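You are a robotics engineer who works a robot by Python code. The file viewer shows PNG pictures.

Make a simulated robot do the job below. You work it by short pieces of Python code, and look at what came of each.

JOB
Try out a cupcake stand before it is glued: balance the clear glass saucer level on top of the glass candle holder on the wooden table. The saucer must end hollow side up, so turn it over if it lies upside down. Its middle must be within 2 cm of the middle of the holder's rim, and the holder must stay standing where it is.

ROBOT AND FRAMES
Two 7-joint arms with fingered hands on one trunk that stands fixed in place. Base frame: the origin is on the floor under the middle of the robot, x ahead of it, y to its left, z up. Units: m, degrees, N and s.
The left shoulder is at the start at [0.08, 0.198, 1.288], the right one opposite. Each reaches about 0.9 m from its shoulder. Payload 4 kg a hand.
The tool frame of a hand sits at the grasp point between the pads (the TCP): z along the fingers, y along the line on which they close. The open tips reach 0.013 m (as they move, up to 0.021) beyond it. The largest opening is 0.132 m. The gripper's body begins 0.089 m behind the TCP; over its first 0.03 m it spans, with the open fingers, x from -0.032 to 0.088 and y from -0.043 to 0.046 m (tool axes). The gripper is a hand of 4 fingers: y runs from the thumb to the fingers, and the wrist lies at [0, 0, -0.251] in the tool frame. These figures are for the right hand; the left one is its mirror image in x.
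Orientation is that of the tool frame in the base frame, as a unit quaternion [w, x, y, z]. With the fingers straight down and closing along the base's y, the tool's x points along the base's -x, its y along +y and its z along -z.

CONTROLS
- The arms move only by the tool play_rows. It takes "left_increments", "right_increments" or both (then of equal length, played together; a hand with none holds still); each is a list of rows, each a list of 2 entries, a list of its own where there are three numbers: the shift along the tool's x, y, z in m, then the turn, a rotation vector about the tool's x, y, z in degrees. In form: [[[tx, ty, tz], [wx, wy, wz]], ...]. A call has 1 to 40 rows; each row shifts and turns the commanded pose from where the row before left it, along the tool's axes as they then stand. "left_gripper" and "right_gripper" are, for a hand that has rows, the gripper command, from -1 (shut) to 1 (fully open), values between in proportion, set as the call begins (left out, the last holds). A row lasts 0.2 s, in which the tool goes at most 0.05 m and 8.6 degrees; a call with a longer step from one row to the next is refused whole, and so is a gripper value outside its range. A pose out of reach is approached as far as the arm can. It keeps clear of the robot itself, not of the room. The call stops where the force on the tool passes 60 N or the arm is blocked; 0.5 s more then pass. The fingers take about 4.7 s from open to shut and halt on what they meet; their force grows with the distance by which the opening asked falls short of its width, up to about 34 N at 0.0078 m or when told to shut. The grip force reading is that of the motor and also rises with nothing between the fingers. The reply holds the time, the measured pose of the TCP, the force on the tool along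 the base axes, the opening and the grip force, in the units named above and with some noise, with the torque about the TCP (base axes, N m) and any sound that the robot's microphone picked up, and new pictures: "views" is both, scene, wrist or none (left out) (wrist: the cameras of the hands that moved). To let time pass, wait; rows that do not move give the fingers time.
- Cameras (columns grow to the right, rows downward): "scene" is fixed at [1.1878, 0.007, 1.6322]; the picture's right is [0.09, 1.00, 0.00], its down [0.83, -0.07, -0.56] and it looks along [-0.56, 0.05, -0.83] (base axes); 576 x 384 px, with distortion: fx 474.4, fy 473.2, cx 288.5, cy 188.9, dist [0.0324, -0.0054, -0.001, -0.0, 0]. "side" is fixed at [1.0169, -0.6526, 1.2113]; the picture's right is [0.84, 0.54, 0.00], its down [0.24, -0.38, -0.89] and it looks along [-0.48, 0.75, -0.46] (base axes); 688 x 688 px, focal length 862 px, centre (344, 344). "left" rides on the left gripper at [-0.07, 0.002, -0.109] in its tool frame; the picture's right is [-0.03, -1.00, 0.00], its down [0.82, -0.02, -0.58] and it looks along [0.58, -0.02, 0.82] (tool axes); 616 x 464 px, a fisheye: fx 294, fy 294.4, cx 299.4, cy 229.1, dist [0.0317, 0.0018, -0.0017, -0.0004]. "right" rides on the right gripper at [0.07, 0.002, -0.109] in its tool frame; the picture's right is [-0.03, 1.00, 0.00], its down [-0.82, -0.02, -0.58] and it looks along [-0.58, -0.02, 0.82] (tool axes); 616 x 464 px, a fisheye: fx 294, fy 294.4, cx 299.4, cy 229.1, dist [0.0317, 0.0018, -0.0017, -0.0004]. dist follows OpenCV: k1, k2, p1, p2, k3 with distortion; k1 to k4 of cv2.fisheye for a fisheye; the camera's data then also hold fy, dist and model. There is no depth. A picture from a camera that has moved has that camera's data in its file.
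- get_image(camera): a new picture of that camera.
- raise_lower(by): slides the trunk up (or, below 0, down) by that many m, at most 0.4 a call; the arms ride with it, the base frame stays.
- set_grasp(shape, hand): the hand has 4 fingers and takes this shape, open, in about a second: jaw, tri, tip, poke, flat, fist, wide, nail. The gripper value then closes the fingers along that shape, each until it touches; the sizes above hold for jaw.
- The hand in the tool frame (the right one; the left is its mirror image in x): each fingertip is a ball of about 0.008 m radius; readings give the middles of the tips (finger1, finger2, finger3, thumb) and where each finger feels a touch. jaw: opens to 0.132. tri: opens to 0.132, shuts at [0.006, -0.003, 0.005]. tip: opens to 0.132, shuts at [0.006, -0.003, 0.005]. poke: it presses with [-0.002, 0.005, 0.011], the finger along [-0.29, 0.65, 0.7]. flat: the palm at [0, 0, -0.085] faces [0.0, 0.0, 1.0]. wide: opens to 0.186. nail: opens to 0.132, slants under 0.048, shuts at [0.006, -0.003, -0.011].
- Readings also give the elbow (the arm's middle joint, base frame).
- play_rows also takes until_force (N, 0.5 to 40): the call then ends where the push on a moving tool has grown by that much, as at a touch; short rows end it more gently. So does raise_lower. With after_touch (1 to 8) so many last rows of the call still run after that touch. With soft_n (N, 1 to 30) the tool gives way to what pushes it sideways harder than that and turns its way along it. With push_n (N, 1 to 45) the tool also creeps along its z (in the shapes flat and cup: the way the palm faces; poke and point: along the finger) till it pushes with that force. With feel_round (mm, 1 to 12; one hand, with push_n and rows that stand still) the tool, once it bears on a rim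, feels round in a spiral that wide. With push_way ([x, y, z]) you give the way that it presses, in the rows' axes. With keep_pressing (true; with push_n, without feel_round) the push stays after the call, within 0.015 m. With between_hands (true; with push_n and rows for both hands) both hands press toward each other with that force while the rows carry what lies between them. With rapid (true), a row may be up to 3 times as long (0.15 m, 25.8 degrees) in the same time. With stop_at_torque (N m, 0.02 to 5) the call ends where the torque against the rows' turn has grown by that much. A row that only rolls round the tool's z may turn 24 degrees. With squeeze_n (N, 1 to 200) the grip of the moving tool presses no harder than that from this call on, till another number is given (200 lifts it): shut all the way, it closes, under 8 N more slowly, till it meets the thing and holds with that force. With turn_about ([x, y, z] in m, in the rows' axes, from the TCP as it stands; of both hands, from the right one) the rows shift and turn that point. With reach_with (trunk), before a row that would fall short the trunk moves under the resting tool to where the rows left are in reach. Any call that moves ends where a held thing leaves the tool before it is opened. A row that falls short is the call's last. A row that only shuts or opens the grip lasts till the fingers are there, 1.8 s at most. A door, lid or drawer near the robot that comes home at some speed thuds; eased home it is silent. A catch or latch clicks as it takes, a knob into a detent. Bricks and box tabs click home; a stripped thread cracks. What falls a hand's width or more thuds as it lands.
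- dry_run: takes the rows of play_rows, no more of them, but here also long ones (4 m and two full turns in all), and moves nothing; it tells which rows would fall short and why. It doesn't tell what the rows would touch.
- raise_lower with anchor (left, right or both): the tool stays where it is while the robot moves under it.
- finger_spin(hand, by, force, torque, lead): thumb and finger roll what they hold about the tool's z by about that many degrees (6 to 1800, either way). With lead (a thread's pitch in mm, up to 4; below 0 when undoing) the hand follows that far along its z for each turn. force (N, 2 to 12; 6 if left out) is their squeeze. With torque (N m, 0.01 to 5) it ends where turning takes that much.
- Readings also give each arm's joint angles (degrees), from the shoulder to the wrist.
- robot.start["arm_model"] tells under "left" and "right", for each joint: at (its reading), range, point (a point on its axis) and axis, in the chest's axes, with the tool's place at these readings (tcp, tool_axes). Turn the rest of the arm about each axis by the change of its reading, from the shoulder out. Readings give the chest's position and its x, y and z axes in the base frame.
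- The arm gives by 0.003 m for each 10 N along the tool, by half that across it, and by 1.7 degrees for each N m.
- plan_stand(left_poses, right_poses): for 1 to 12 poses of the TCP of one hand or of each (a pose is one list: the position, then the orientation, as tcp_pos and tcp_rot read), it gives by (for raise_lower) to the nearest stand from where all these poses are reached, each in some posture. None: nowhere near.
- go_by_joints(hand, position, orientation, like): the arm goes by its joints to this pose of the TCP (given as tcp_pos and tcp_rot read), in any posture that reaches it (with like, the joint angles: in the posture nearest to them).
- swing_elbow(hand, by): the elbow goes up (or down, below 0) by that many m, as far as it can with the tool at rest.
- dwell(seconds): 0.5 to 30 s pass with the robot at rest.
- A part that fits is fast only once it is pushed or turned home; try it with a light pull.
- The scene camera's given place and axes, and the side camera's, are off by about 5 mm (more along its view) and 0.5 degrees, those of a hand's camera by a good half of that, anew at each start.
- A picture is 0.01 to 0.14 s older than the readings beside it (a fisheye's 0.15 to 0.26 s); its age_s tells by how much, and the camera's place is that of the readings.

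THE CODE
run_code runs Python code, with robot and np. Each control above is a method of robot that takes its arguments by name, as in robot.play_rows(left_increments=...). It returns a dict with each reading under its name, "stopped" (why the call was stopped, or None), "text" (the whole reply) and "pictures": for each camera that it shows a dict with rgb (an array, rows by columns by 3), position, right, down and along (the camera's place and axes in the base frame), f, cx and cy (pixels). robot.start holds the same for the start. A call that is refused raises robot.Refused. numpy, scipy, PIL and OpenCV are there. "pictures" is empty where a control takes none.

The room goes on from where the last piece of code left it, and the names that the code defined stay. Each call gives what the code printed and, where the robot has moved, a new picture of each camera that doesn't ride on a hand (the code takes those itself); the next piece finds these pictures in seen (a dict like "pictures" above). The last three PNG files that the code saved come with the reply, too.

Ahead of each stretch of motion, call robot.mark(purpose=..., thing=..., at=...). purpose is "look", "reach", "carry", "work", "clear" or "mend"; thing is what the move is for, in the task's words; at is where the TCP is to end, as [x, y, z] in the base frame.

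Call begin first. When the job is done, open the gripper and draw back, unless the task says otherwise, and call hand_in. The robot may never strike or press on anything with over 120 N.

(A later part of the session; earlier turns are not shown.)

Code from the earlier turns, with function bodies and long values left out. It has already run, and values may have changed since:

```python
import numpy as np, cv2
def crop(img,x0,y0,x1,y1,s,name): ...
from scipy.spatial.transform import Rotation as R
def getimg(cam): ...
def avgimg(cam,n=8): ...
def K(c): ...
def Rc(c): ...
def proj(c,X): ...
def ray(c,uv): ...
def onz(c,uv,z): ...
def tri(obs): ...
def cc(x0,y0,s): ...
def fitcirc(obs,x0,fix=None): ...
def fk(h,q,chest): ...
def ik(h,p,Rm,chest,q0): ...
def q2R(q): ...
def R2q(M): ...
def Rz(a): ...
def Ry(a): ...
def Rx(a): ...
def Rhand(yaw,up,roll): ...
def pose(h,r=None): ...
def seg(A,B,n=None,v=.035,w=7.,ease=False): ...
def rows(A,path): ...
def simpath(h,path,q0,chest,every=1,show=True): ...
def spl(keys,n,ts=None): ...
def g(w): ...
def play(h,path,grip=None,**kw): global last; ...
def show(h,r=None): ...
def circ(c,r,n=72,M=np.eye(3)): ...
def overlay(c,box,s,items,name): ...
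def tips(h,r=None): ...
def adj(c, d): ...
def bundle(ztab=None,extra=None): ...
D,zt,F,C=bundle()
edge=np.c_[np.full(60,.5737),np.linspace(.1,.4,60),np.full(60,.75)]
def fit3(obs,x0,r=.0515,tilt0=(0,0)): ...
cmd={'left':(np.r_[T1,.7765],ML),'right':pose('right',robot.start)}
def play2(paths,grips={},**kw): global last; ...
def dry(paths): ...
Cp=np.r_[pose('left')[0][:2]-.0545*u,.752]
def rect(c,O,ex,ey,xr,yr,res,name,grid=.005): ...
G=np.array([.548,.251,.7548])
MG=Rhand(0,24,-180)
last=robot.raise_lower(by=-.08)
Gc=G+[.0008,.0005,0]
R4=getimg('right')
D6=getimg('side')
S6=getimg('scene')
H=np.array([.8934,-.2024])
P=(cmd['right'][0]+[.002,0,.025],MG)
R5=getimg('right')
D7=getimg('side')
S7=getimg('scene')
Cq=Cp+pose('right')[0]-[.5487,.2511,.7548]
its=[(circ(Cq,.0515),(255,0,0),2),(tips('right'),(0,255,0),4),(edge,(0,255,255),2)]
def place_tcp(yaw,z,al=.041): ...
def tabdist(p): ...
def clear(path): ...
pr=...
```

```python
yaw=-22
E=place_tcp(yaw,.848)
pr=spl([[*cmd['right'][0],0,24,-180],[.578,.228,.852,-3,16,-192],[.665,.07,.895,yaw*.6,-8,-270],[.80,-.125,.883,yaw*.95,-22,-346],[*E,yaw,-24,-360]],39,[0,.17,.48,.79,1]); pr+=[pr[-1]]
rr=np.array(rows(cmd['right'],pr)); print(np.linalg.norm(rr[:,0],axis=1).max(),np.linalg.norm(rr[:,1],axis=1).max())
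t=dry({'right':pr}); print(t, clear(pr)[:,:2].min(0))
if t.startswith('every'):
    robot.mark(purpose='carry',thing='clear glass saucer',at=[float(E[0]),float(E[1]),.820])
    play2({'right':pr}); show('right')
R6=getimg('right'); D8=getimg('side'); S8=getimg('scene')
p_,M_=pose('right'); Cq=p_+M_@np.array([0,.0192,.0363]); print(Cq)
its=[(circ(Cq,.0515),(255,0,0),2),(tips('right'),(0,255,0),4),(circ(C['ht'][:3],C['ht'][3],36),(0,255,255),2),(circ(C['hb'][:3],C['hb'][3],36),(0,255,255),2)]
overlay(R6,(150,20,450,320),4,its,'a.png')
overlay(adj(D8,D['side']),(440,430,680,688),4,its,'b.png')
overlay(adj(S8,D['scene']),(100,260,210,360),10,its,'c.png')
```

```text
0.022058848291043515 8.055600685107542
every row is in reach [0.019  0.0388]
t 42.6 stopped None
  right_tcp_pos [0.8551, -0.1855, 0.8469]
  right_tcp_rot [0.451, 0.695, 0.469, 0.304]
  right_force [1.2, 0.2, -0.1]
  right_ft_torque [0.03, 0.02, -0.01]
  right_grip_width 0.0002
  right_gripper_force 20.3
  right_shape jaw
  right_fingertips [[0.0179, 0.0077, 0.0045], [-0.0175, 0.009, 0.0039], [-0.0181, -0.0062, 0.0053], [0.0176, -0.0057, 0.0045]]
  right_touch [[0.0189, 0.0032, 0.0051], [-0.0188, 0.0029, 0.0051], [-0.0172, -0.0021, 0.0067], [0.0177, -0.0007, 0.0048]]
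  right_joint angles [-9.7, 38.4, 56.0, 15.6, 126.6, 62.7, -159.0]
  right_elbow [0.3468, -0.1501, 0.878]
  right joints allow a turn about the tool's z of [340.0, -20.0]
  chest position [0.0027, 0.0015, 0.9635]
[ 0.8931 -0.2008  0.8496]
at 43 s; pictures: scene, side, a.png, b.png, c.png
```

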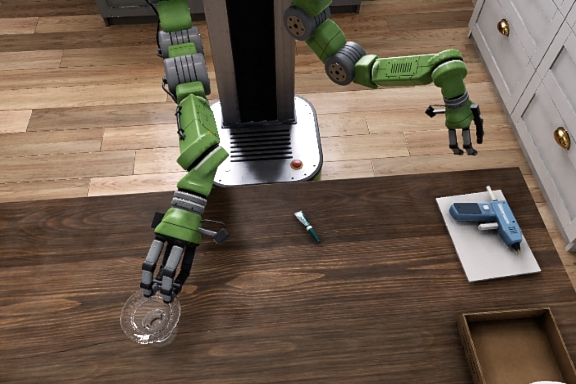

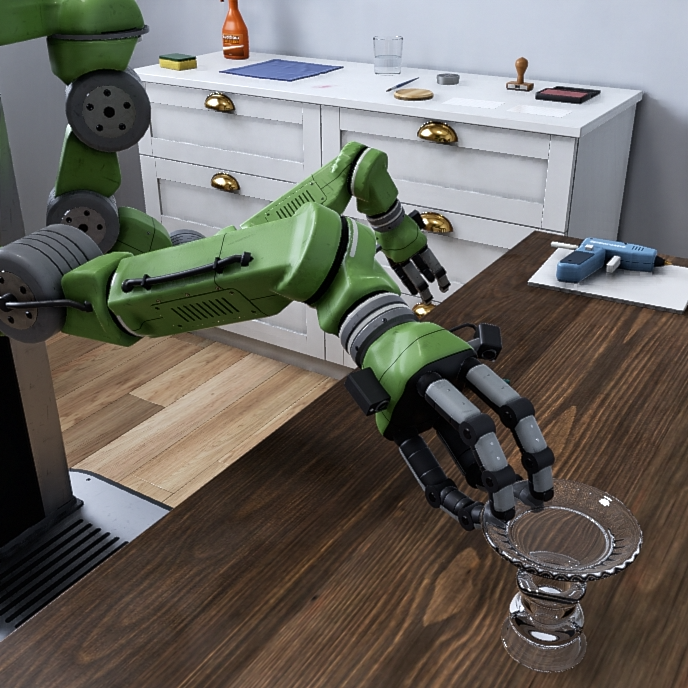

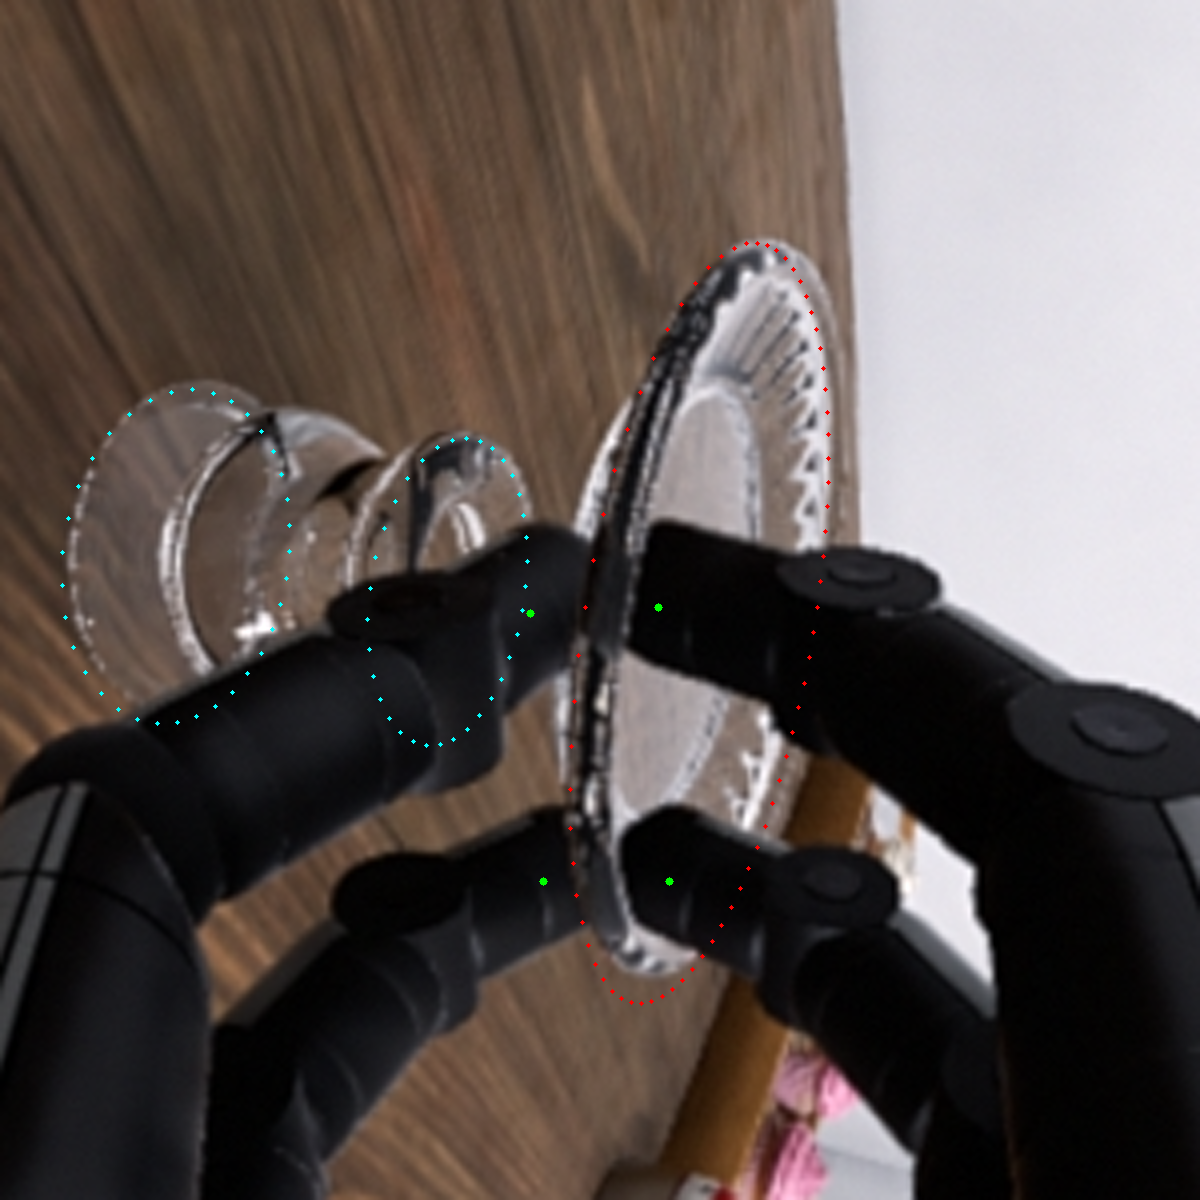

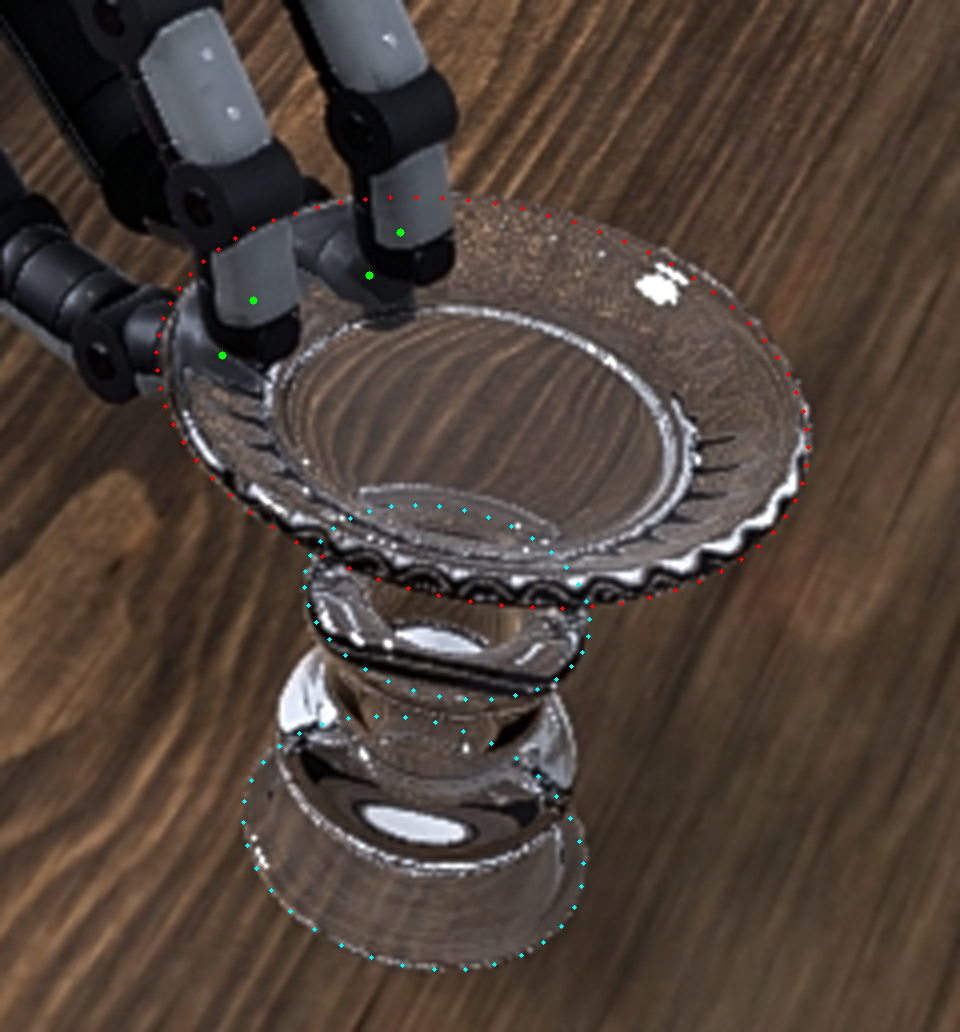

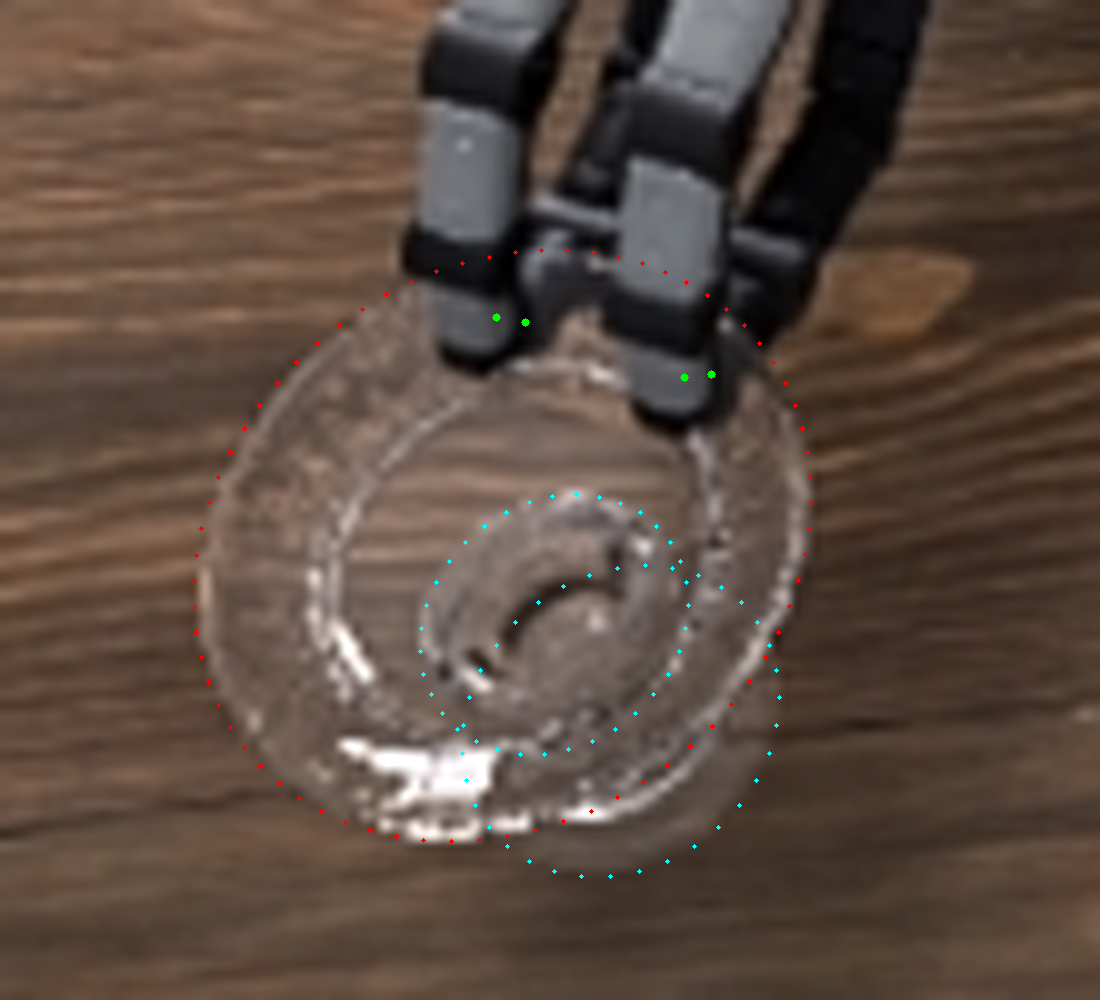

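```python
ME=cmd['right'][1]
robot.mark(purpose='carry',thing='clear glass saucer',at=[float(E[0]),float(E[1]),.819])
play2({'right':seg(cmd['right'],(np.r_[E[:2],.828],ME),n=4)},until_force=3); show('right')
if not last['stopped']:
    play2({'right':seg(cmd['right'],(np.r_[E[:2],.814],ME),n=12)},until_force=1.5); show('right')
R7=getimg('right'); D9=getimg('side'); S9=getimg('scene')
p_,M_=pose('right'); Cq=p_+M_@np.array([0,.0192,.0363]); print(Cq)
its=[(circ(Cq,.0515),(255,0,0),2),(tips('right'),(0,255,0),4),(circ(C['ht'][:3],C['ht'][3],36),(0,255,255),2),(circ(C['hb'][:3],C['hb'][3],36),(0,255,255),2)]
overlay(R7,(150,20,450,320),4,its,'a.png')
overlay(adj(D9,D['side']),(440,430,680,688),4,its,'b.png')
overlay(adj(S9,D['scene']),(100,260,210,360),10,its,'c.png')
```

```text
t 43.8 stopped None
  right_tcp_pos [0.855, -0.186, 0.8278]
  right_tcp_rot [0.451, 0.695, 0.469, 0.304]
  right_force [0.5, 0.8, -1.2]
  right_ft_torque [-0.03, 0.07, 0.02]
  right_grip_width 0.0002
  right_gripper_force 19.7
  right_shape jaw
  right_fingertips [[0.0184, 0.0079, 0.0043], [-0.0175, 0.009, 0.0039], [-0.0181, -0.0062, 0.0053], [0.0195, -0.0064, 0.0049]]
  right_touch [[0.0199, 0.0031, 0.005], [-0.0192, 0.0032, 0.0053], [-0.0169, -0.0004, 0.0054], [0.0175, -0.0013, 0.0049]]
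  right_joint angles [-9.8, 36.8, 54.9, 16.3, 126.1, 60.9, -157.0]
  right_elbow [0.3453, -0.1539, 0.8717]
  right joints allow a turn about the tool's z of [340.0, -20.0]
  chest position [0.0028, 0.0015, 0.9635]
t 46.8 stopped stopped in row 12 (right hand): the force on the tool changed by as much as was asked; the commanded pose now lies on the row's line, as far along as the tool got
  right_tcp_pos [0.8548, -0.1867, 0.8169]
  right_tcp_rot [0.451, 0.695, 0.469, 0.304]
  right_force [0.7, -0.4, 0.7]
  right_ft_torque [-0.01, 0.01, 0.03]
  right_grip_width 0.0002
  right_gripper_force 20.6
  right_shape jaw
  right_fingertips [[0.0184, 0.0079, 0.0043], [-0.0175, 0.009, 0.0039], [-0.0181, -0.0062, 0.0053], [0.0195, -0.0064, 0.0049]]
  right_touch [[0.0192, 0.0025, 0.005], [-0.0197, 0.0025, 0.0044], [-0.017, -0.0012, 0.0045], [0.0187, -0.001, 0.0049]]
  right_joint angles [-9.6, 35.8, 54.5, 16.7, 126.1, 59.8, -156.0]
  right_elbow [0.3409, -0.1505, 0.8667]
  right joints allow a turn about the tool's z of [340.0, -20.0]
  chest position [0.0025, 0.0015, 0.9635]
[ 0.8928 -0.202   0.8196]
at 47 s; pictures: scene, side, a.png, b.png, c.png
```

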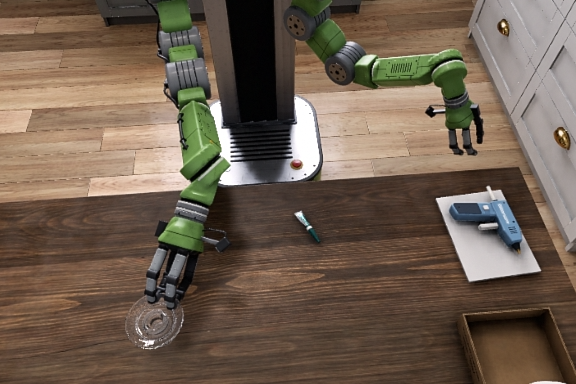

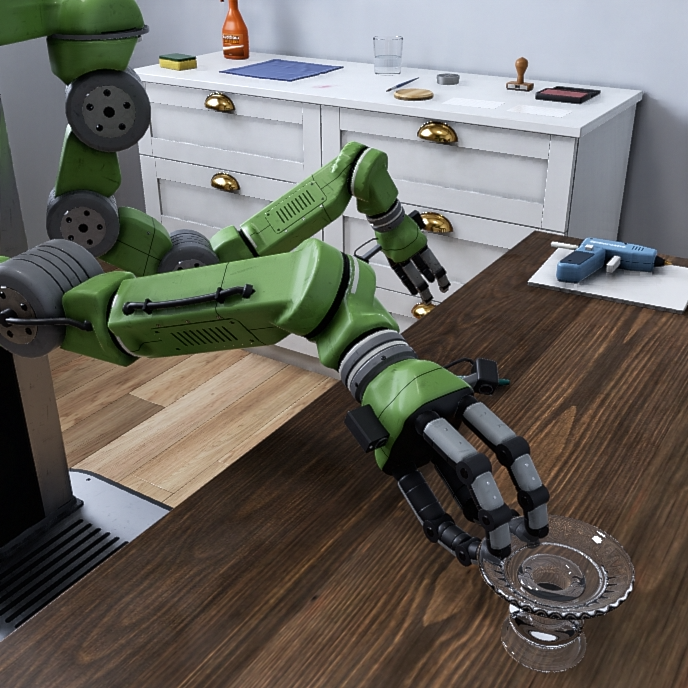

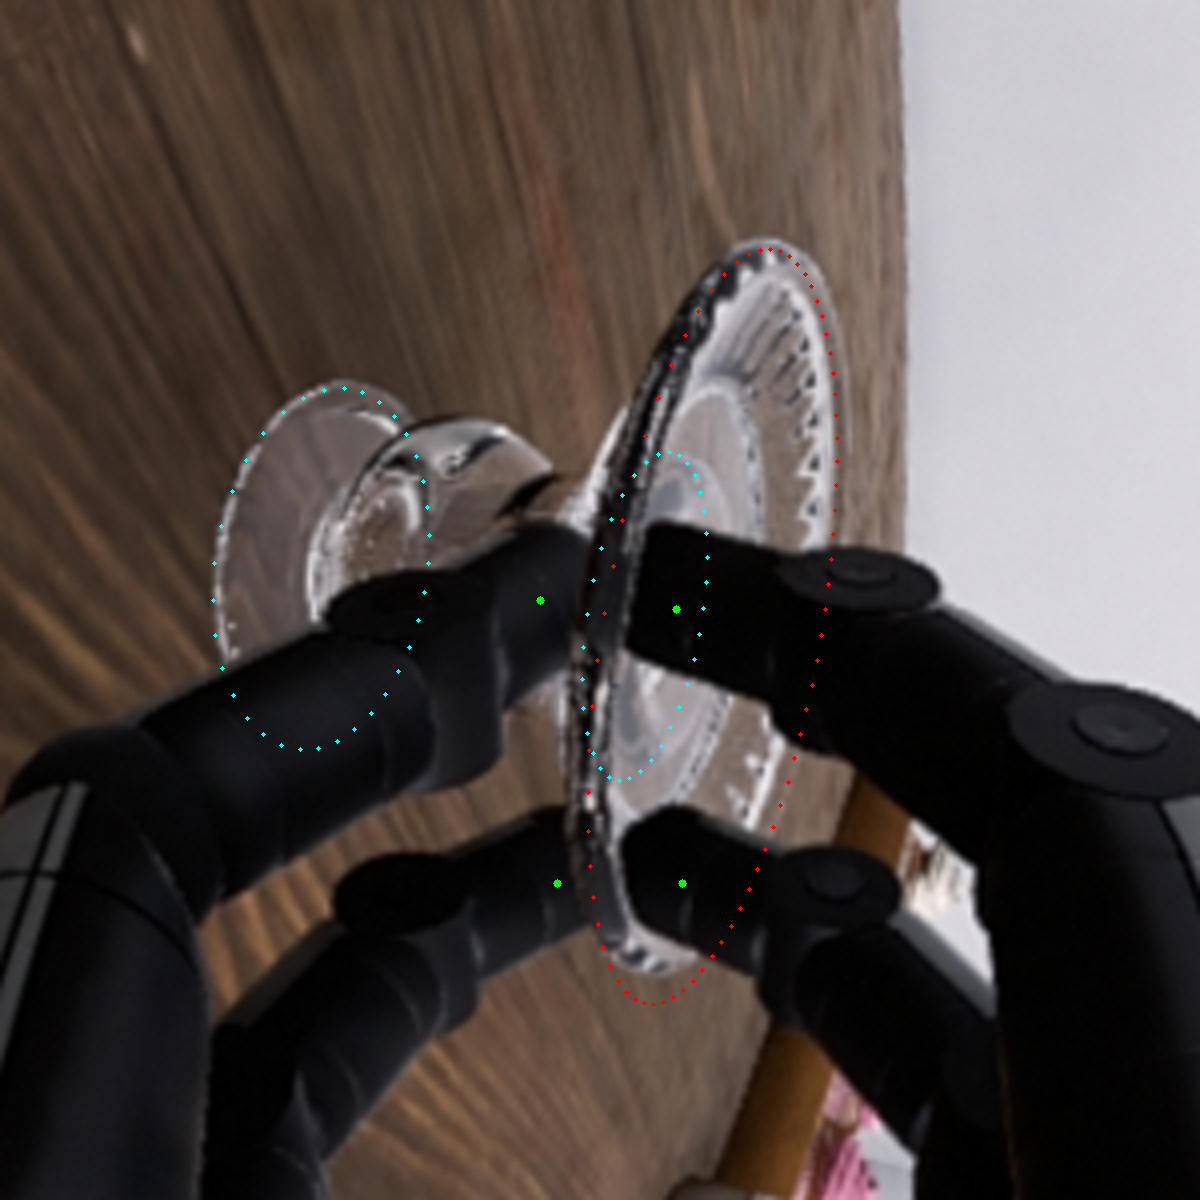

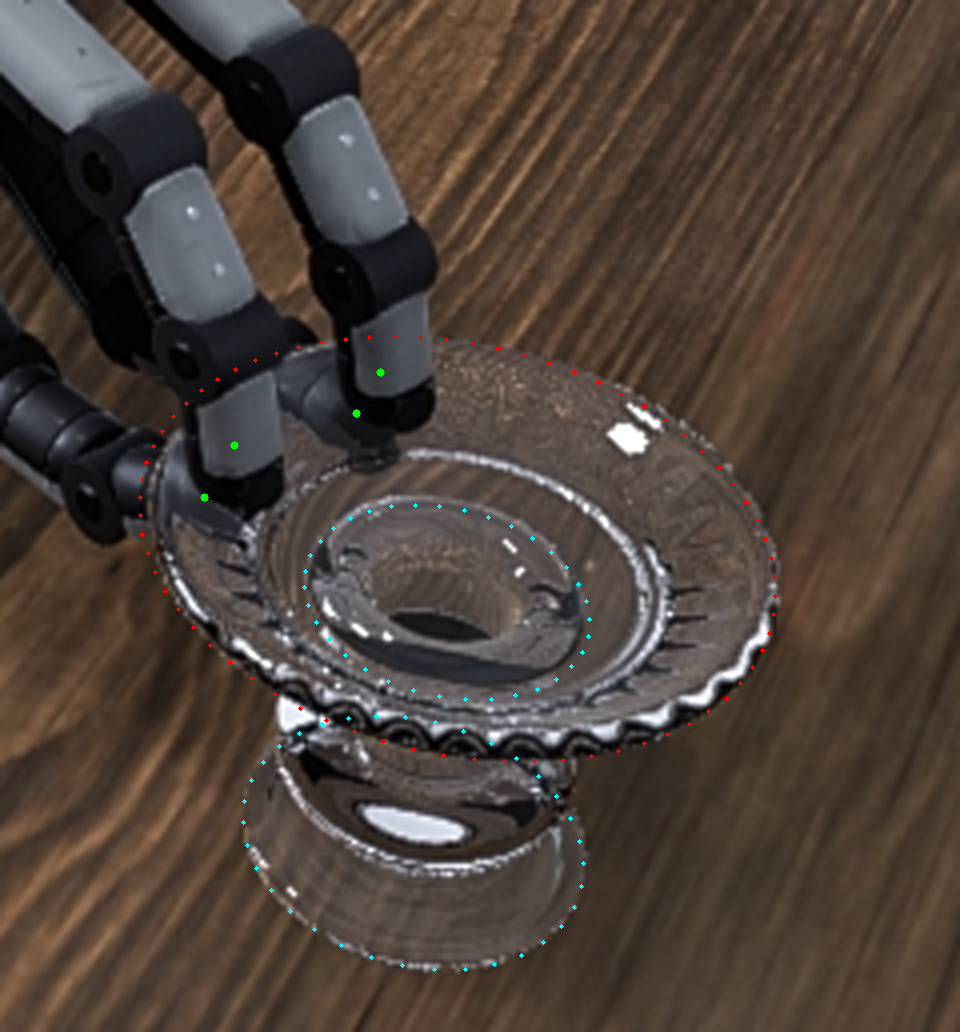

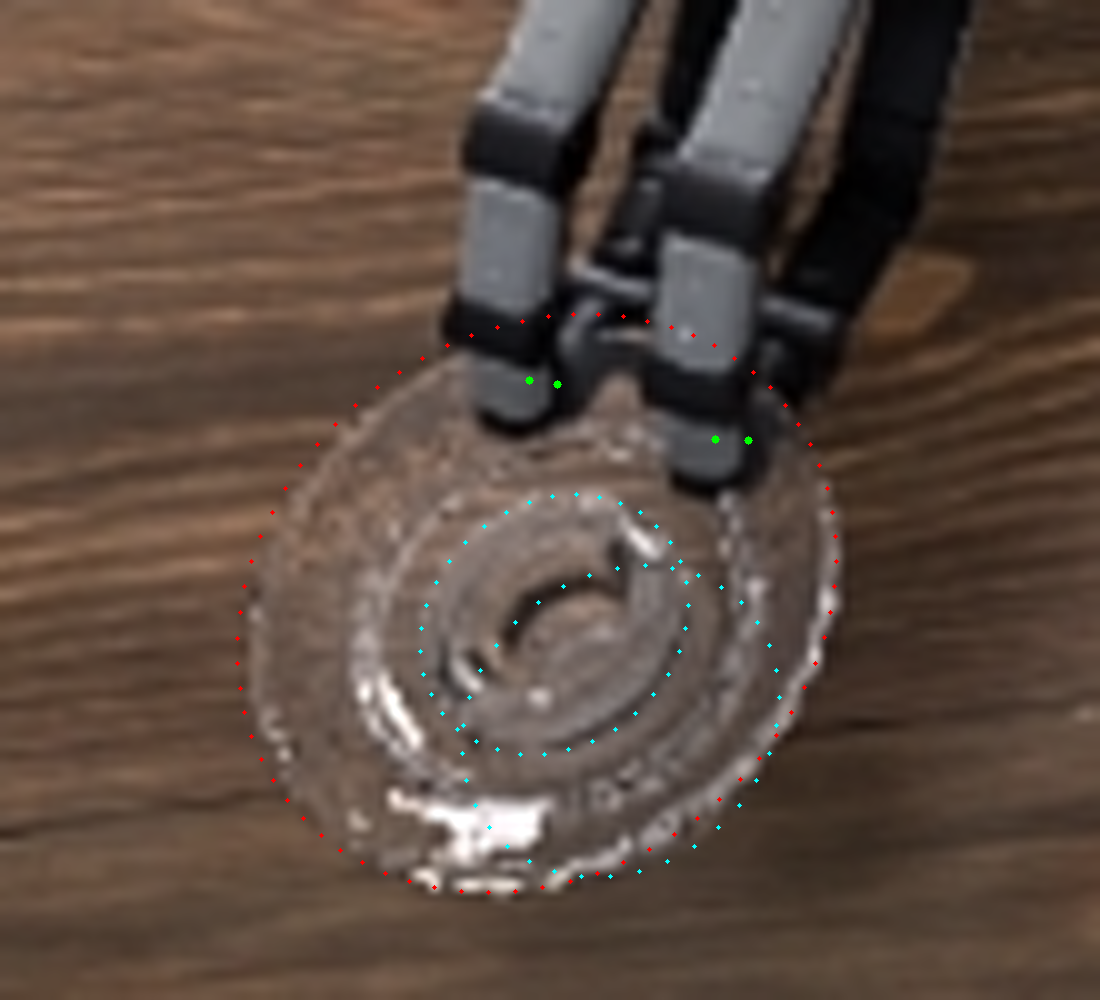

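```python
dirh=np.array([np.cos(np.radians(yaw)),np.sin(np.radians(yaw)),0])
back=cmd['right'][0]-.15*dirh+[0,0,.075]
robot.mark(purpose='clear',thing='clear glass saucer',at=[float(x) for x in back])
play2({'right':[cmd['right']]*2},{'right':g(.026)}); show('right')
R8=getimg('right'); D10=getimg('side')
its=[(circ(Cq,.0515),(255,0,0),2),(tips('right'),(0,255,0),4),(circ(C['ht'][:3],C['ht'][3],36),(0,255,255),2),(circ(C['hb'][:3],C['hb'][3],36),(0,255,255),2)]
overlay(R8,(150,20,450,320),4,its,'a.png')
overlay(adj(D10,D['side']),(440,430,680,688),4,its,'b.png')
```

```text
t 48.4 stopped None
  right_tcp_pos [0.8552, -0.1858, 0.8176]
  right_tcp_rot [0.451, 0.696, 0.469, 0.305]
  right_force [-0.4, -0.1, -0.1]
  right_mean force [0.09, 0.12, 0.37]
  right_ft_torque [0.0, 0.0, -0.02]
  right_grip_width 0.0272
  right_gripper_force 0.0
  right_shape jaw
  right_fingertips [[0.0174, 0.0203, 0.0048], [-0.0185, 0.0216, 0.0046], [-0.018, -0.0213, 0.0052], [0.0184, -0.0208, 0.0052]]
  right_joint angles [-9.7, 35.9, 54.4, 16.7, 126.0, 59.8, -155.9]
  right_elbow [0.3409, -0.1505, 0.8667]
  right joints allow a turn about the tool's z of [340.0, -20.0]
  chest position [0.0026, 0.0015, 0.9635]
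at 48 s; pictures: scene, side, a.png, b.png
```

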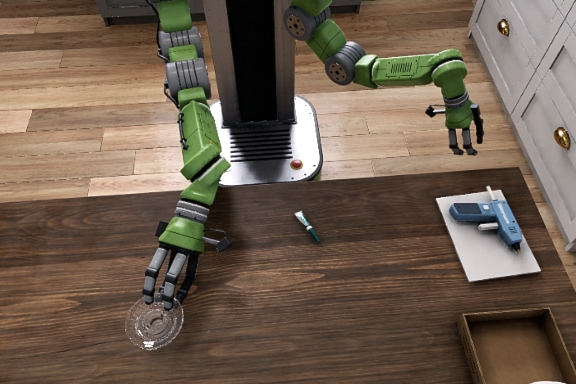

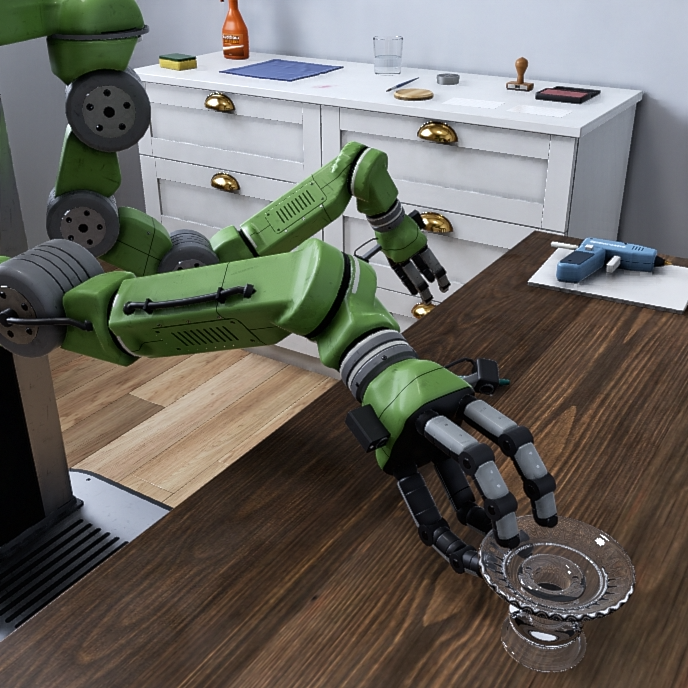

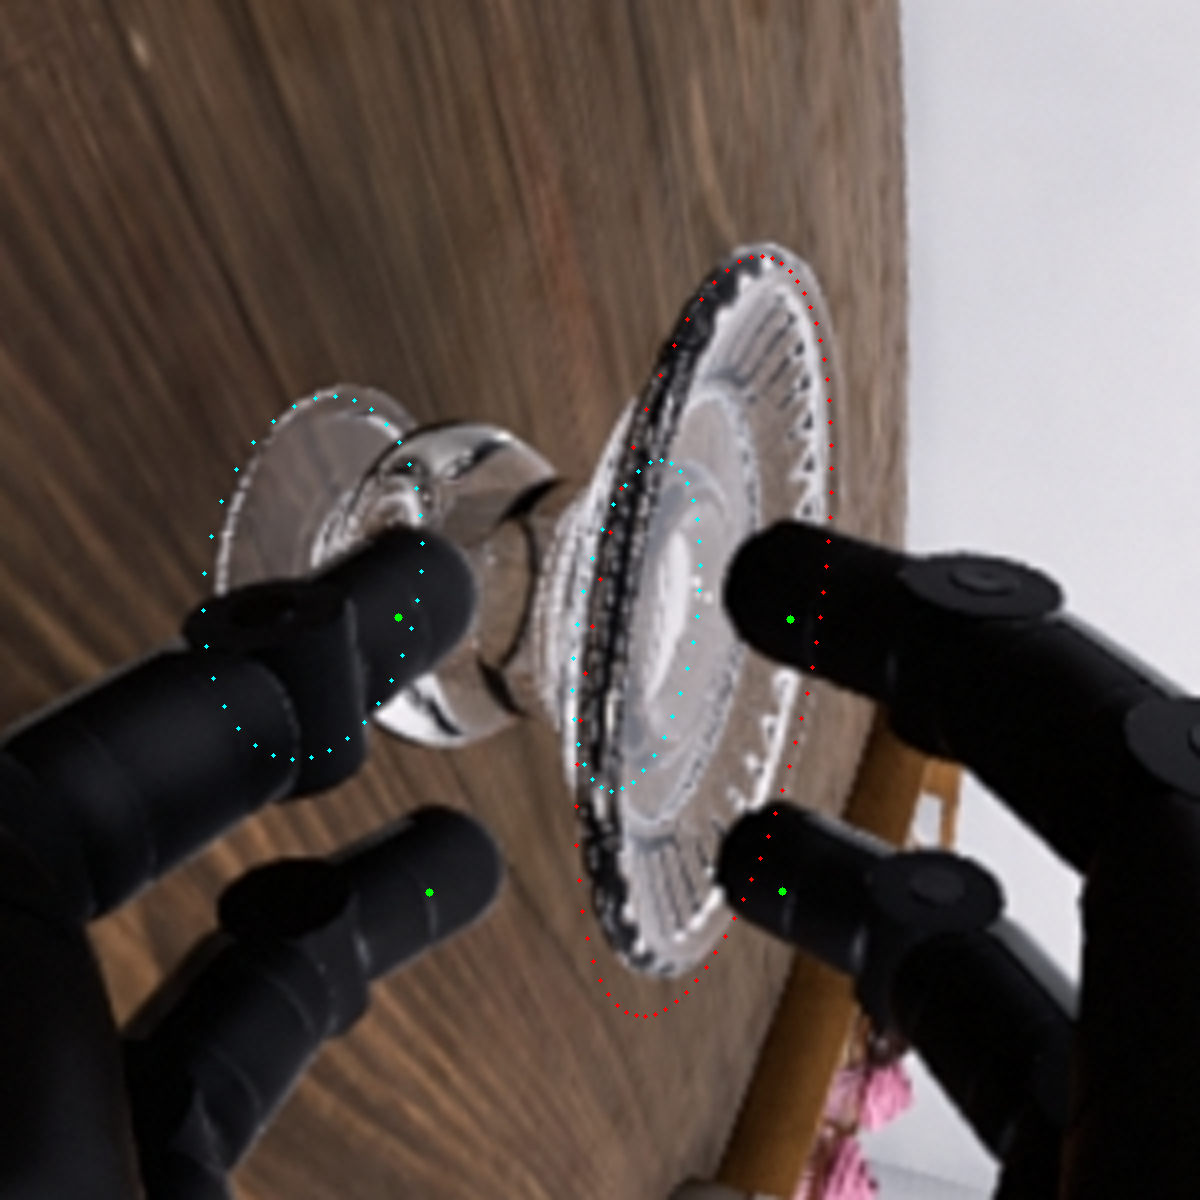

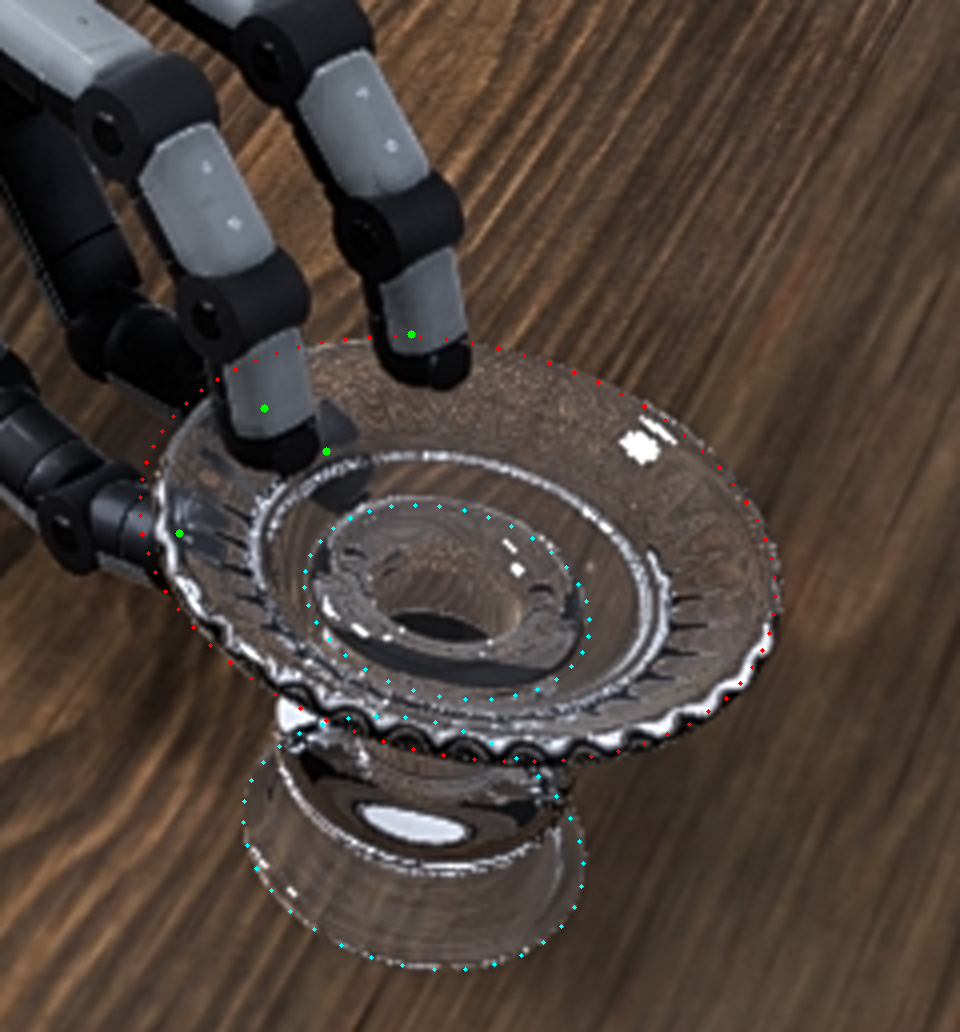

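```python
A=cmd['right']
P1=(A[0]-.04*dirh+[0,0,.013],A[1])
P2=(A[0]+[-.18,.03,.10],Rhand(-27,-24,-360))
p1=seg(A,(A[0]-.008*dirh+[0,0,.0026],A[1]),n=1)+seg((A[0]-.008*dirh+[0,0,.0026],A[1]),P1,n=2)
p2=[(P1[0]+(P2[0]-P1[0])*np.sin(t*np.pi/2),M) for t,(_,M) in zip(np.arange(1,13)/12,seg(P1,P2,n=12))]
t=dry({'right':p1+p2}); print(t,clear(p1+p2)[:,0])
if t.startswith('every'):
    robot.mark(purpose='clear',thing='clear glass saucer',at=[float(x) for x in P2[0]])
    play2({'right':p1}); print(last['stopped'],last['right_force'])
    play2({'right':p2,'left':[cmd['left']]*len(p2)},{'right':1,'left':1}); print(last['text'])
R9=getimg('right'); D11=avgimg('side',3); S11=avgimg('scene',3)
its=[(circ(C['hb'][:3],C['hb'][3],36),(0,255,255),2)]
overlay(R9,(0,0,616,464),2,its,'a.png')
overlay(adj(D11,D['side']),(460,495,660,688),5,its,'b.png')
overlay(adj(S11,D['scene']),(110,280,200,360),12,its,'c.png')
```

```text
right hand would fall short: row 14 (row 14: joint 3, 7 at its end (1 is at the shoulder); short by 0.007 m and 0.0 degrees; another posture of the arm reaches the last pose; with reach_with the robot looks for a place from which the rows are in reach) [0.0271 0.0323 0.0375 0.0489 0.06   0.0708 0.081  0.0905 0.099  0.1065 0.1129 0.1179 0.1215 0.1238 0.1245]
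at 48 s; pictures: scene, side, a.png, b.png, c.png
```

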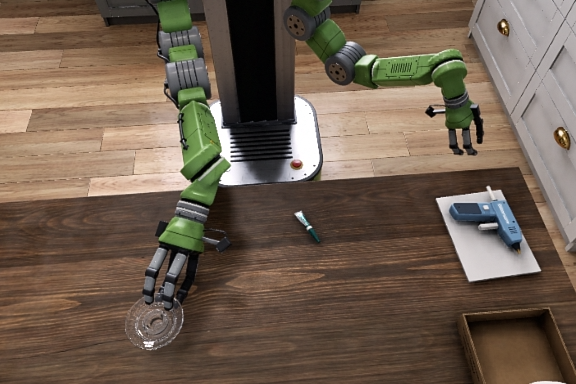

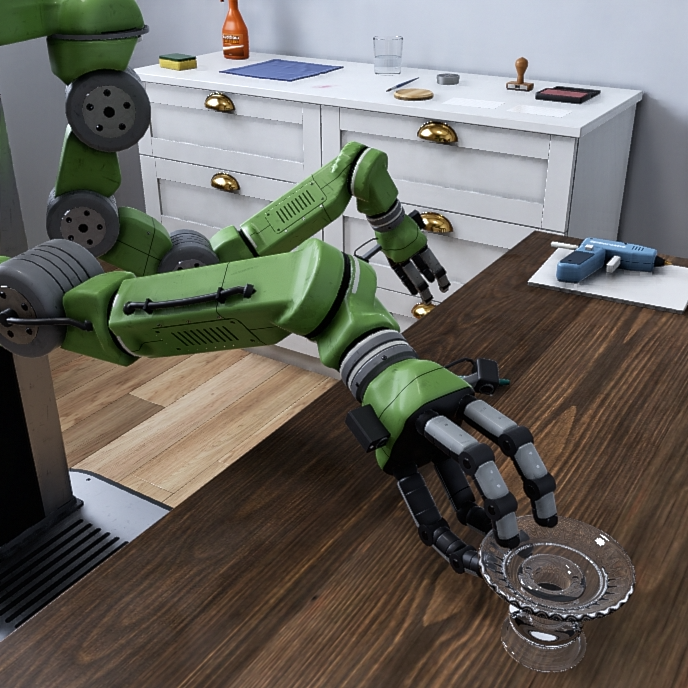

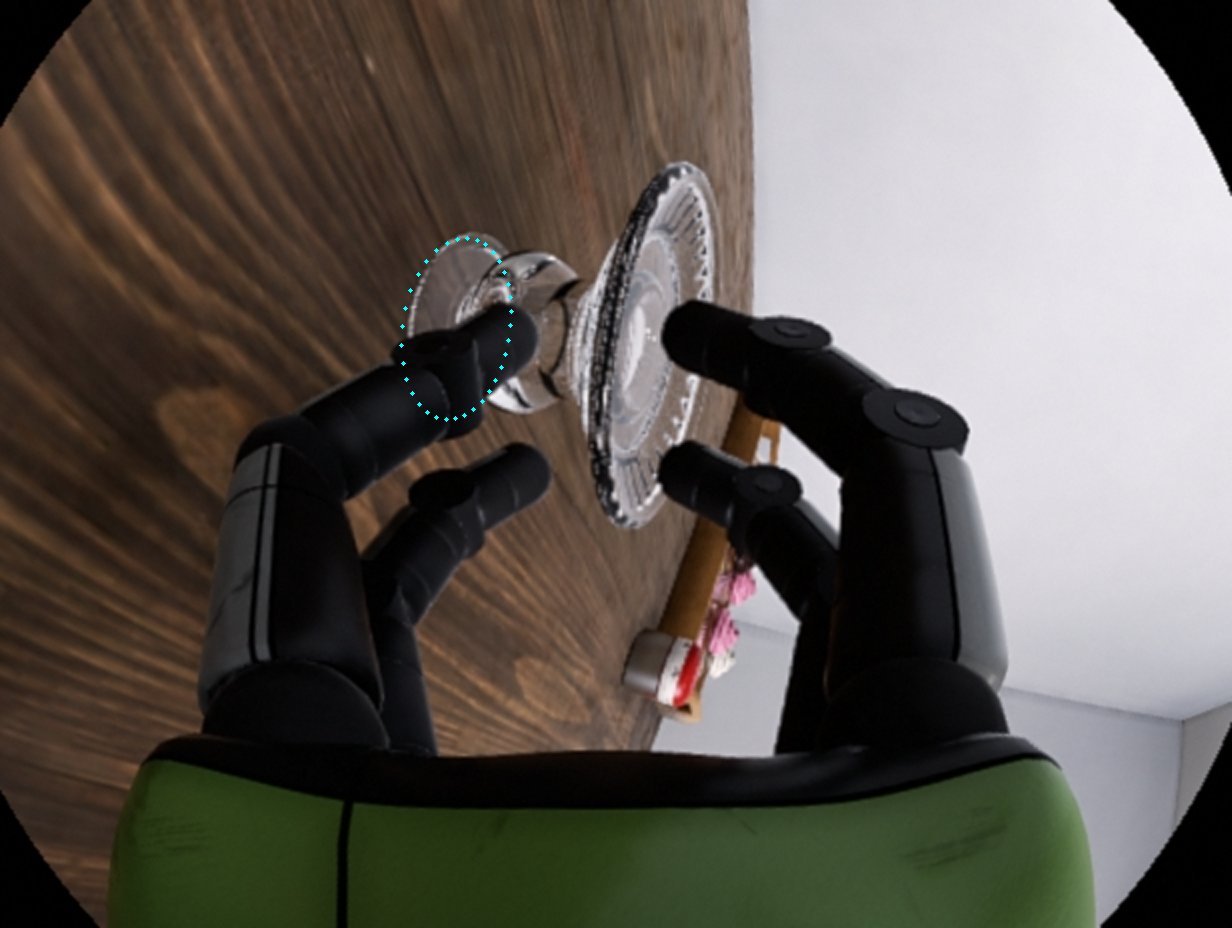

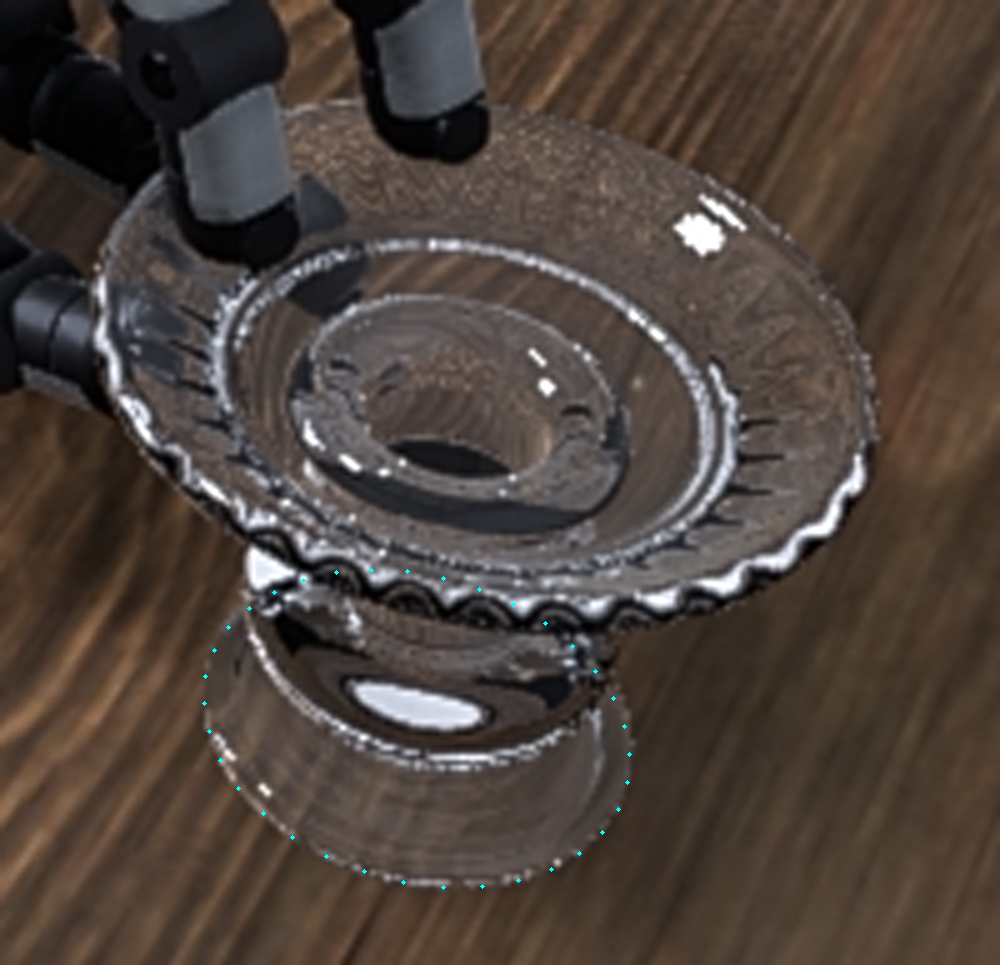

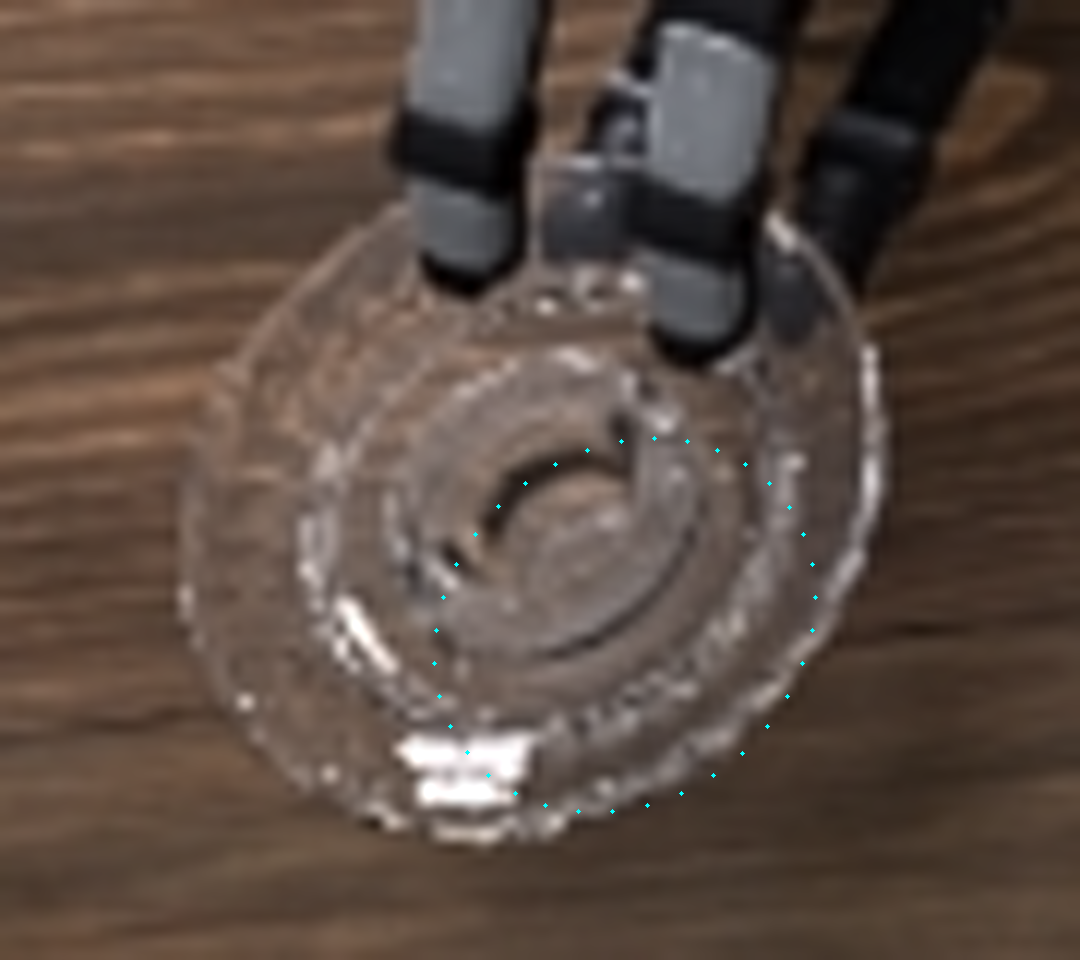

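```python
P2=(A[0]+[-.17,.06,.075],Rhand(-24,-20,-345))
p2=[(P1[0]+(P2[0]-P1[0])*np.sin(t*np.pi/2),M) for t,(_,M) in zip(np.arange(1,13)/12,seg(P1,P2,n=12))]
t=dry({'right':p1+p2}); print(t,clear(p1+p2)[:,0])
if t.startswith('every'):
    robot.mark(purpose='clear',thing='clear glass saucer',at=[float(x) for x in P2[0]])
    play2({'right':p1}); print(last['stopped'],last['right_force'])
    play2({'right':p2,'left':[cmd['left']]*len(p2)},{'right':g(.09),'left':g(.09)}); print(last['text'])
R9=getimg('right'); D11=avgimg('side',3); S11=avgimg('scene',3)
overlay(R9,(0,0,616,464),2,its,'a.png')
overlay(adj(D11,D['side']),(460,495,660,688),5,its,'b.png')
overlay(adj(S11,D['scene']),(110,280,200,360),12,its,'c.png')
```

```text
every row is in reach [0.0271 0.0323 0.0375 0.0449 0.0522 0.0592 0.0659 0.072  0.0775 0.0823 0.0863 0.0894 0.0916 0.0927 0.0928]
None [0.0, -0.4, -0.3]
t: 52.1
left_tcp_pos: [0.3981, 0.5775, 0.6204]
left_tcp_rot: [-0.12, 0.856, 0.447, 0.23]
left_force: [0.5, -1.0, -0.5]
left_ft_torque: [0.01, 0.01, -0.03]
left_grip_width: 0.0901
left_gripper_force: 0.0
left_shape: jaw
left_fingertips: [[-0.0175, 0.0514, 0.0043], [0.0175, 0.0535, 0.0057], [0.0176, -0.0527, 0.006], [-0.0184, -0.0522, 0.0066]]
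left_joint angles: [48.5, -19.9, 65.6, 75.4, 140.7, 110.9, 59.9]
left_elbow: [0.1383, 0.2654, 0.7139]
right_tcp_pos: [0.685, -0.1264, 0.8921]
right_tcp_rot: [0.437, 0.738, 0.356, 0.372]
right_force: [-0.7, 0.1, -0.9]
right_ft_torque: [0.03, -0.02, -0.02]
right_grip_width: 0.0871
right_gripper_force: 0.1
right_shape: jaw
right_fingertips: [[0.0179, 0.0533, 0.0051], [-0.0187, 0.0538, 0.0053], [-0.0178, -0.0521, 0.0056], [0.0188, -0.0525, 0.0047]]
right_joint angles: [-23.1, -3.9, 89.6, 42.5, 109.0, 86.6, -153.7]
right_elbow: [0.2244, -0.1359, 0.8169]
left joints allow a turn about the tool's z of: [240.0, -120.0]
right joints allow a turn about the tool's z of: [350.0, -20.0]
trunk travel left (down, up): [-0.374, 0.466]
chest position: [0.0027, 0.0011, 0.9609]
chest axes: [[1.0, 0.0, -0.0018], [0.0, 1.0, -0.0011], [0.0018, 0.0011, 1.0]]
at 52 s; pictures: scene, side, a.png, b.png, c.png
```

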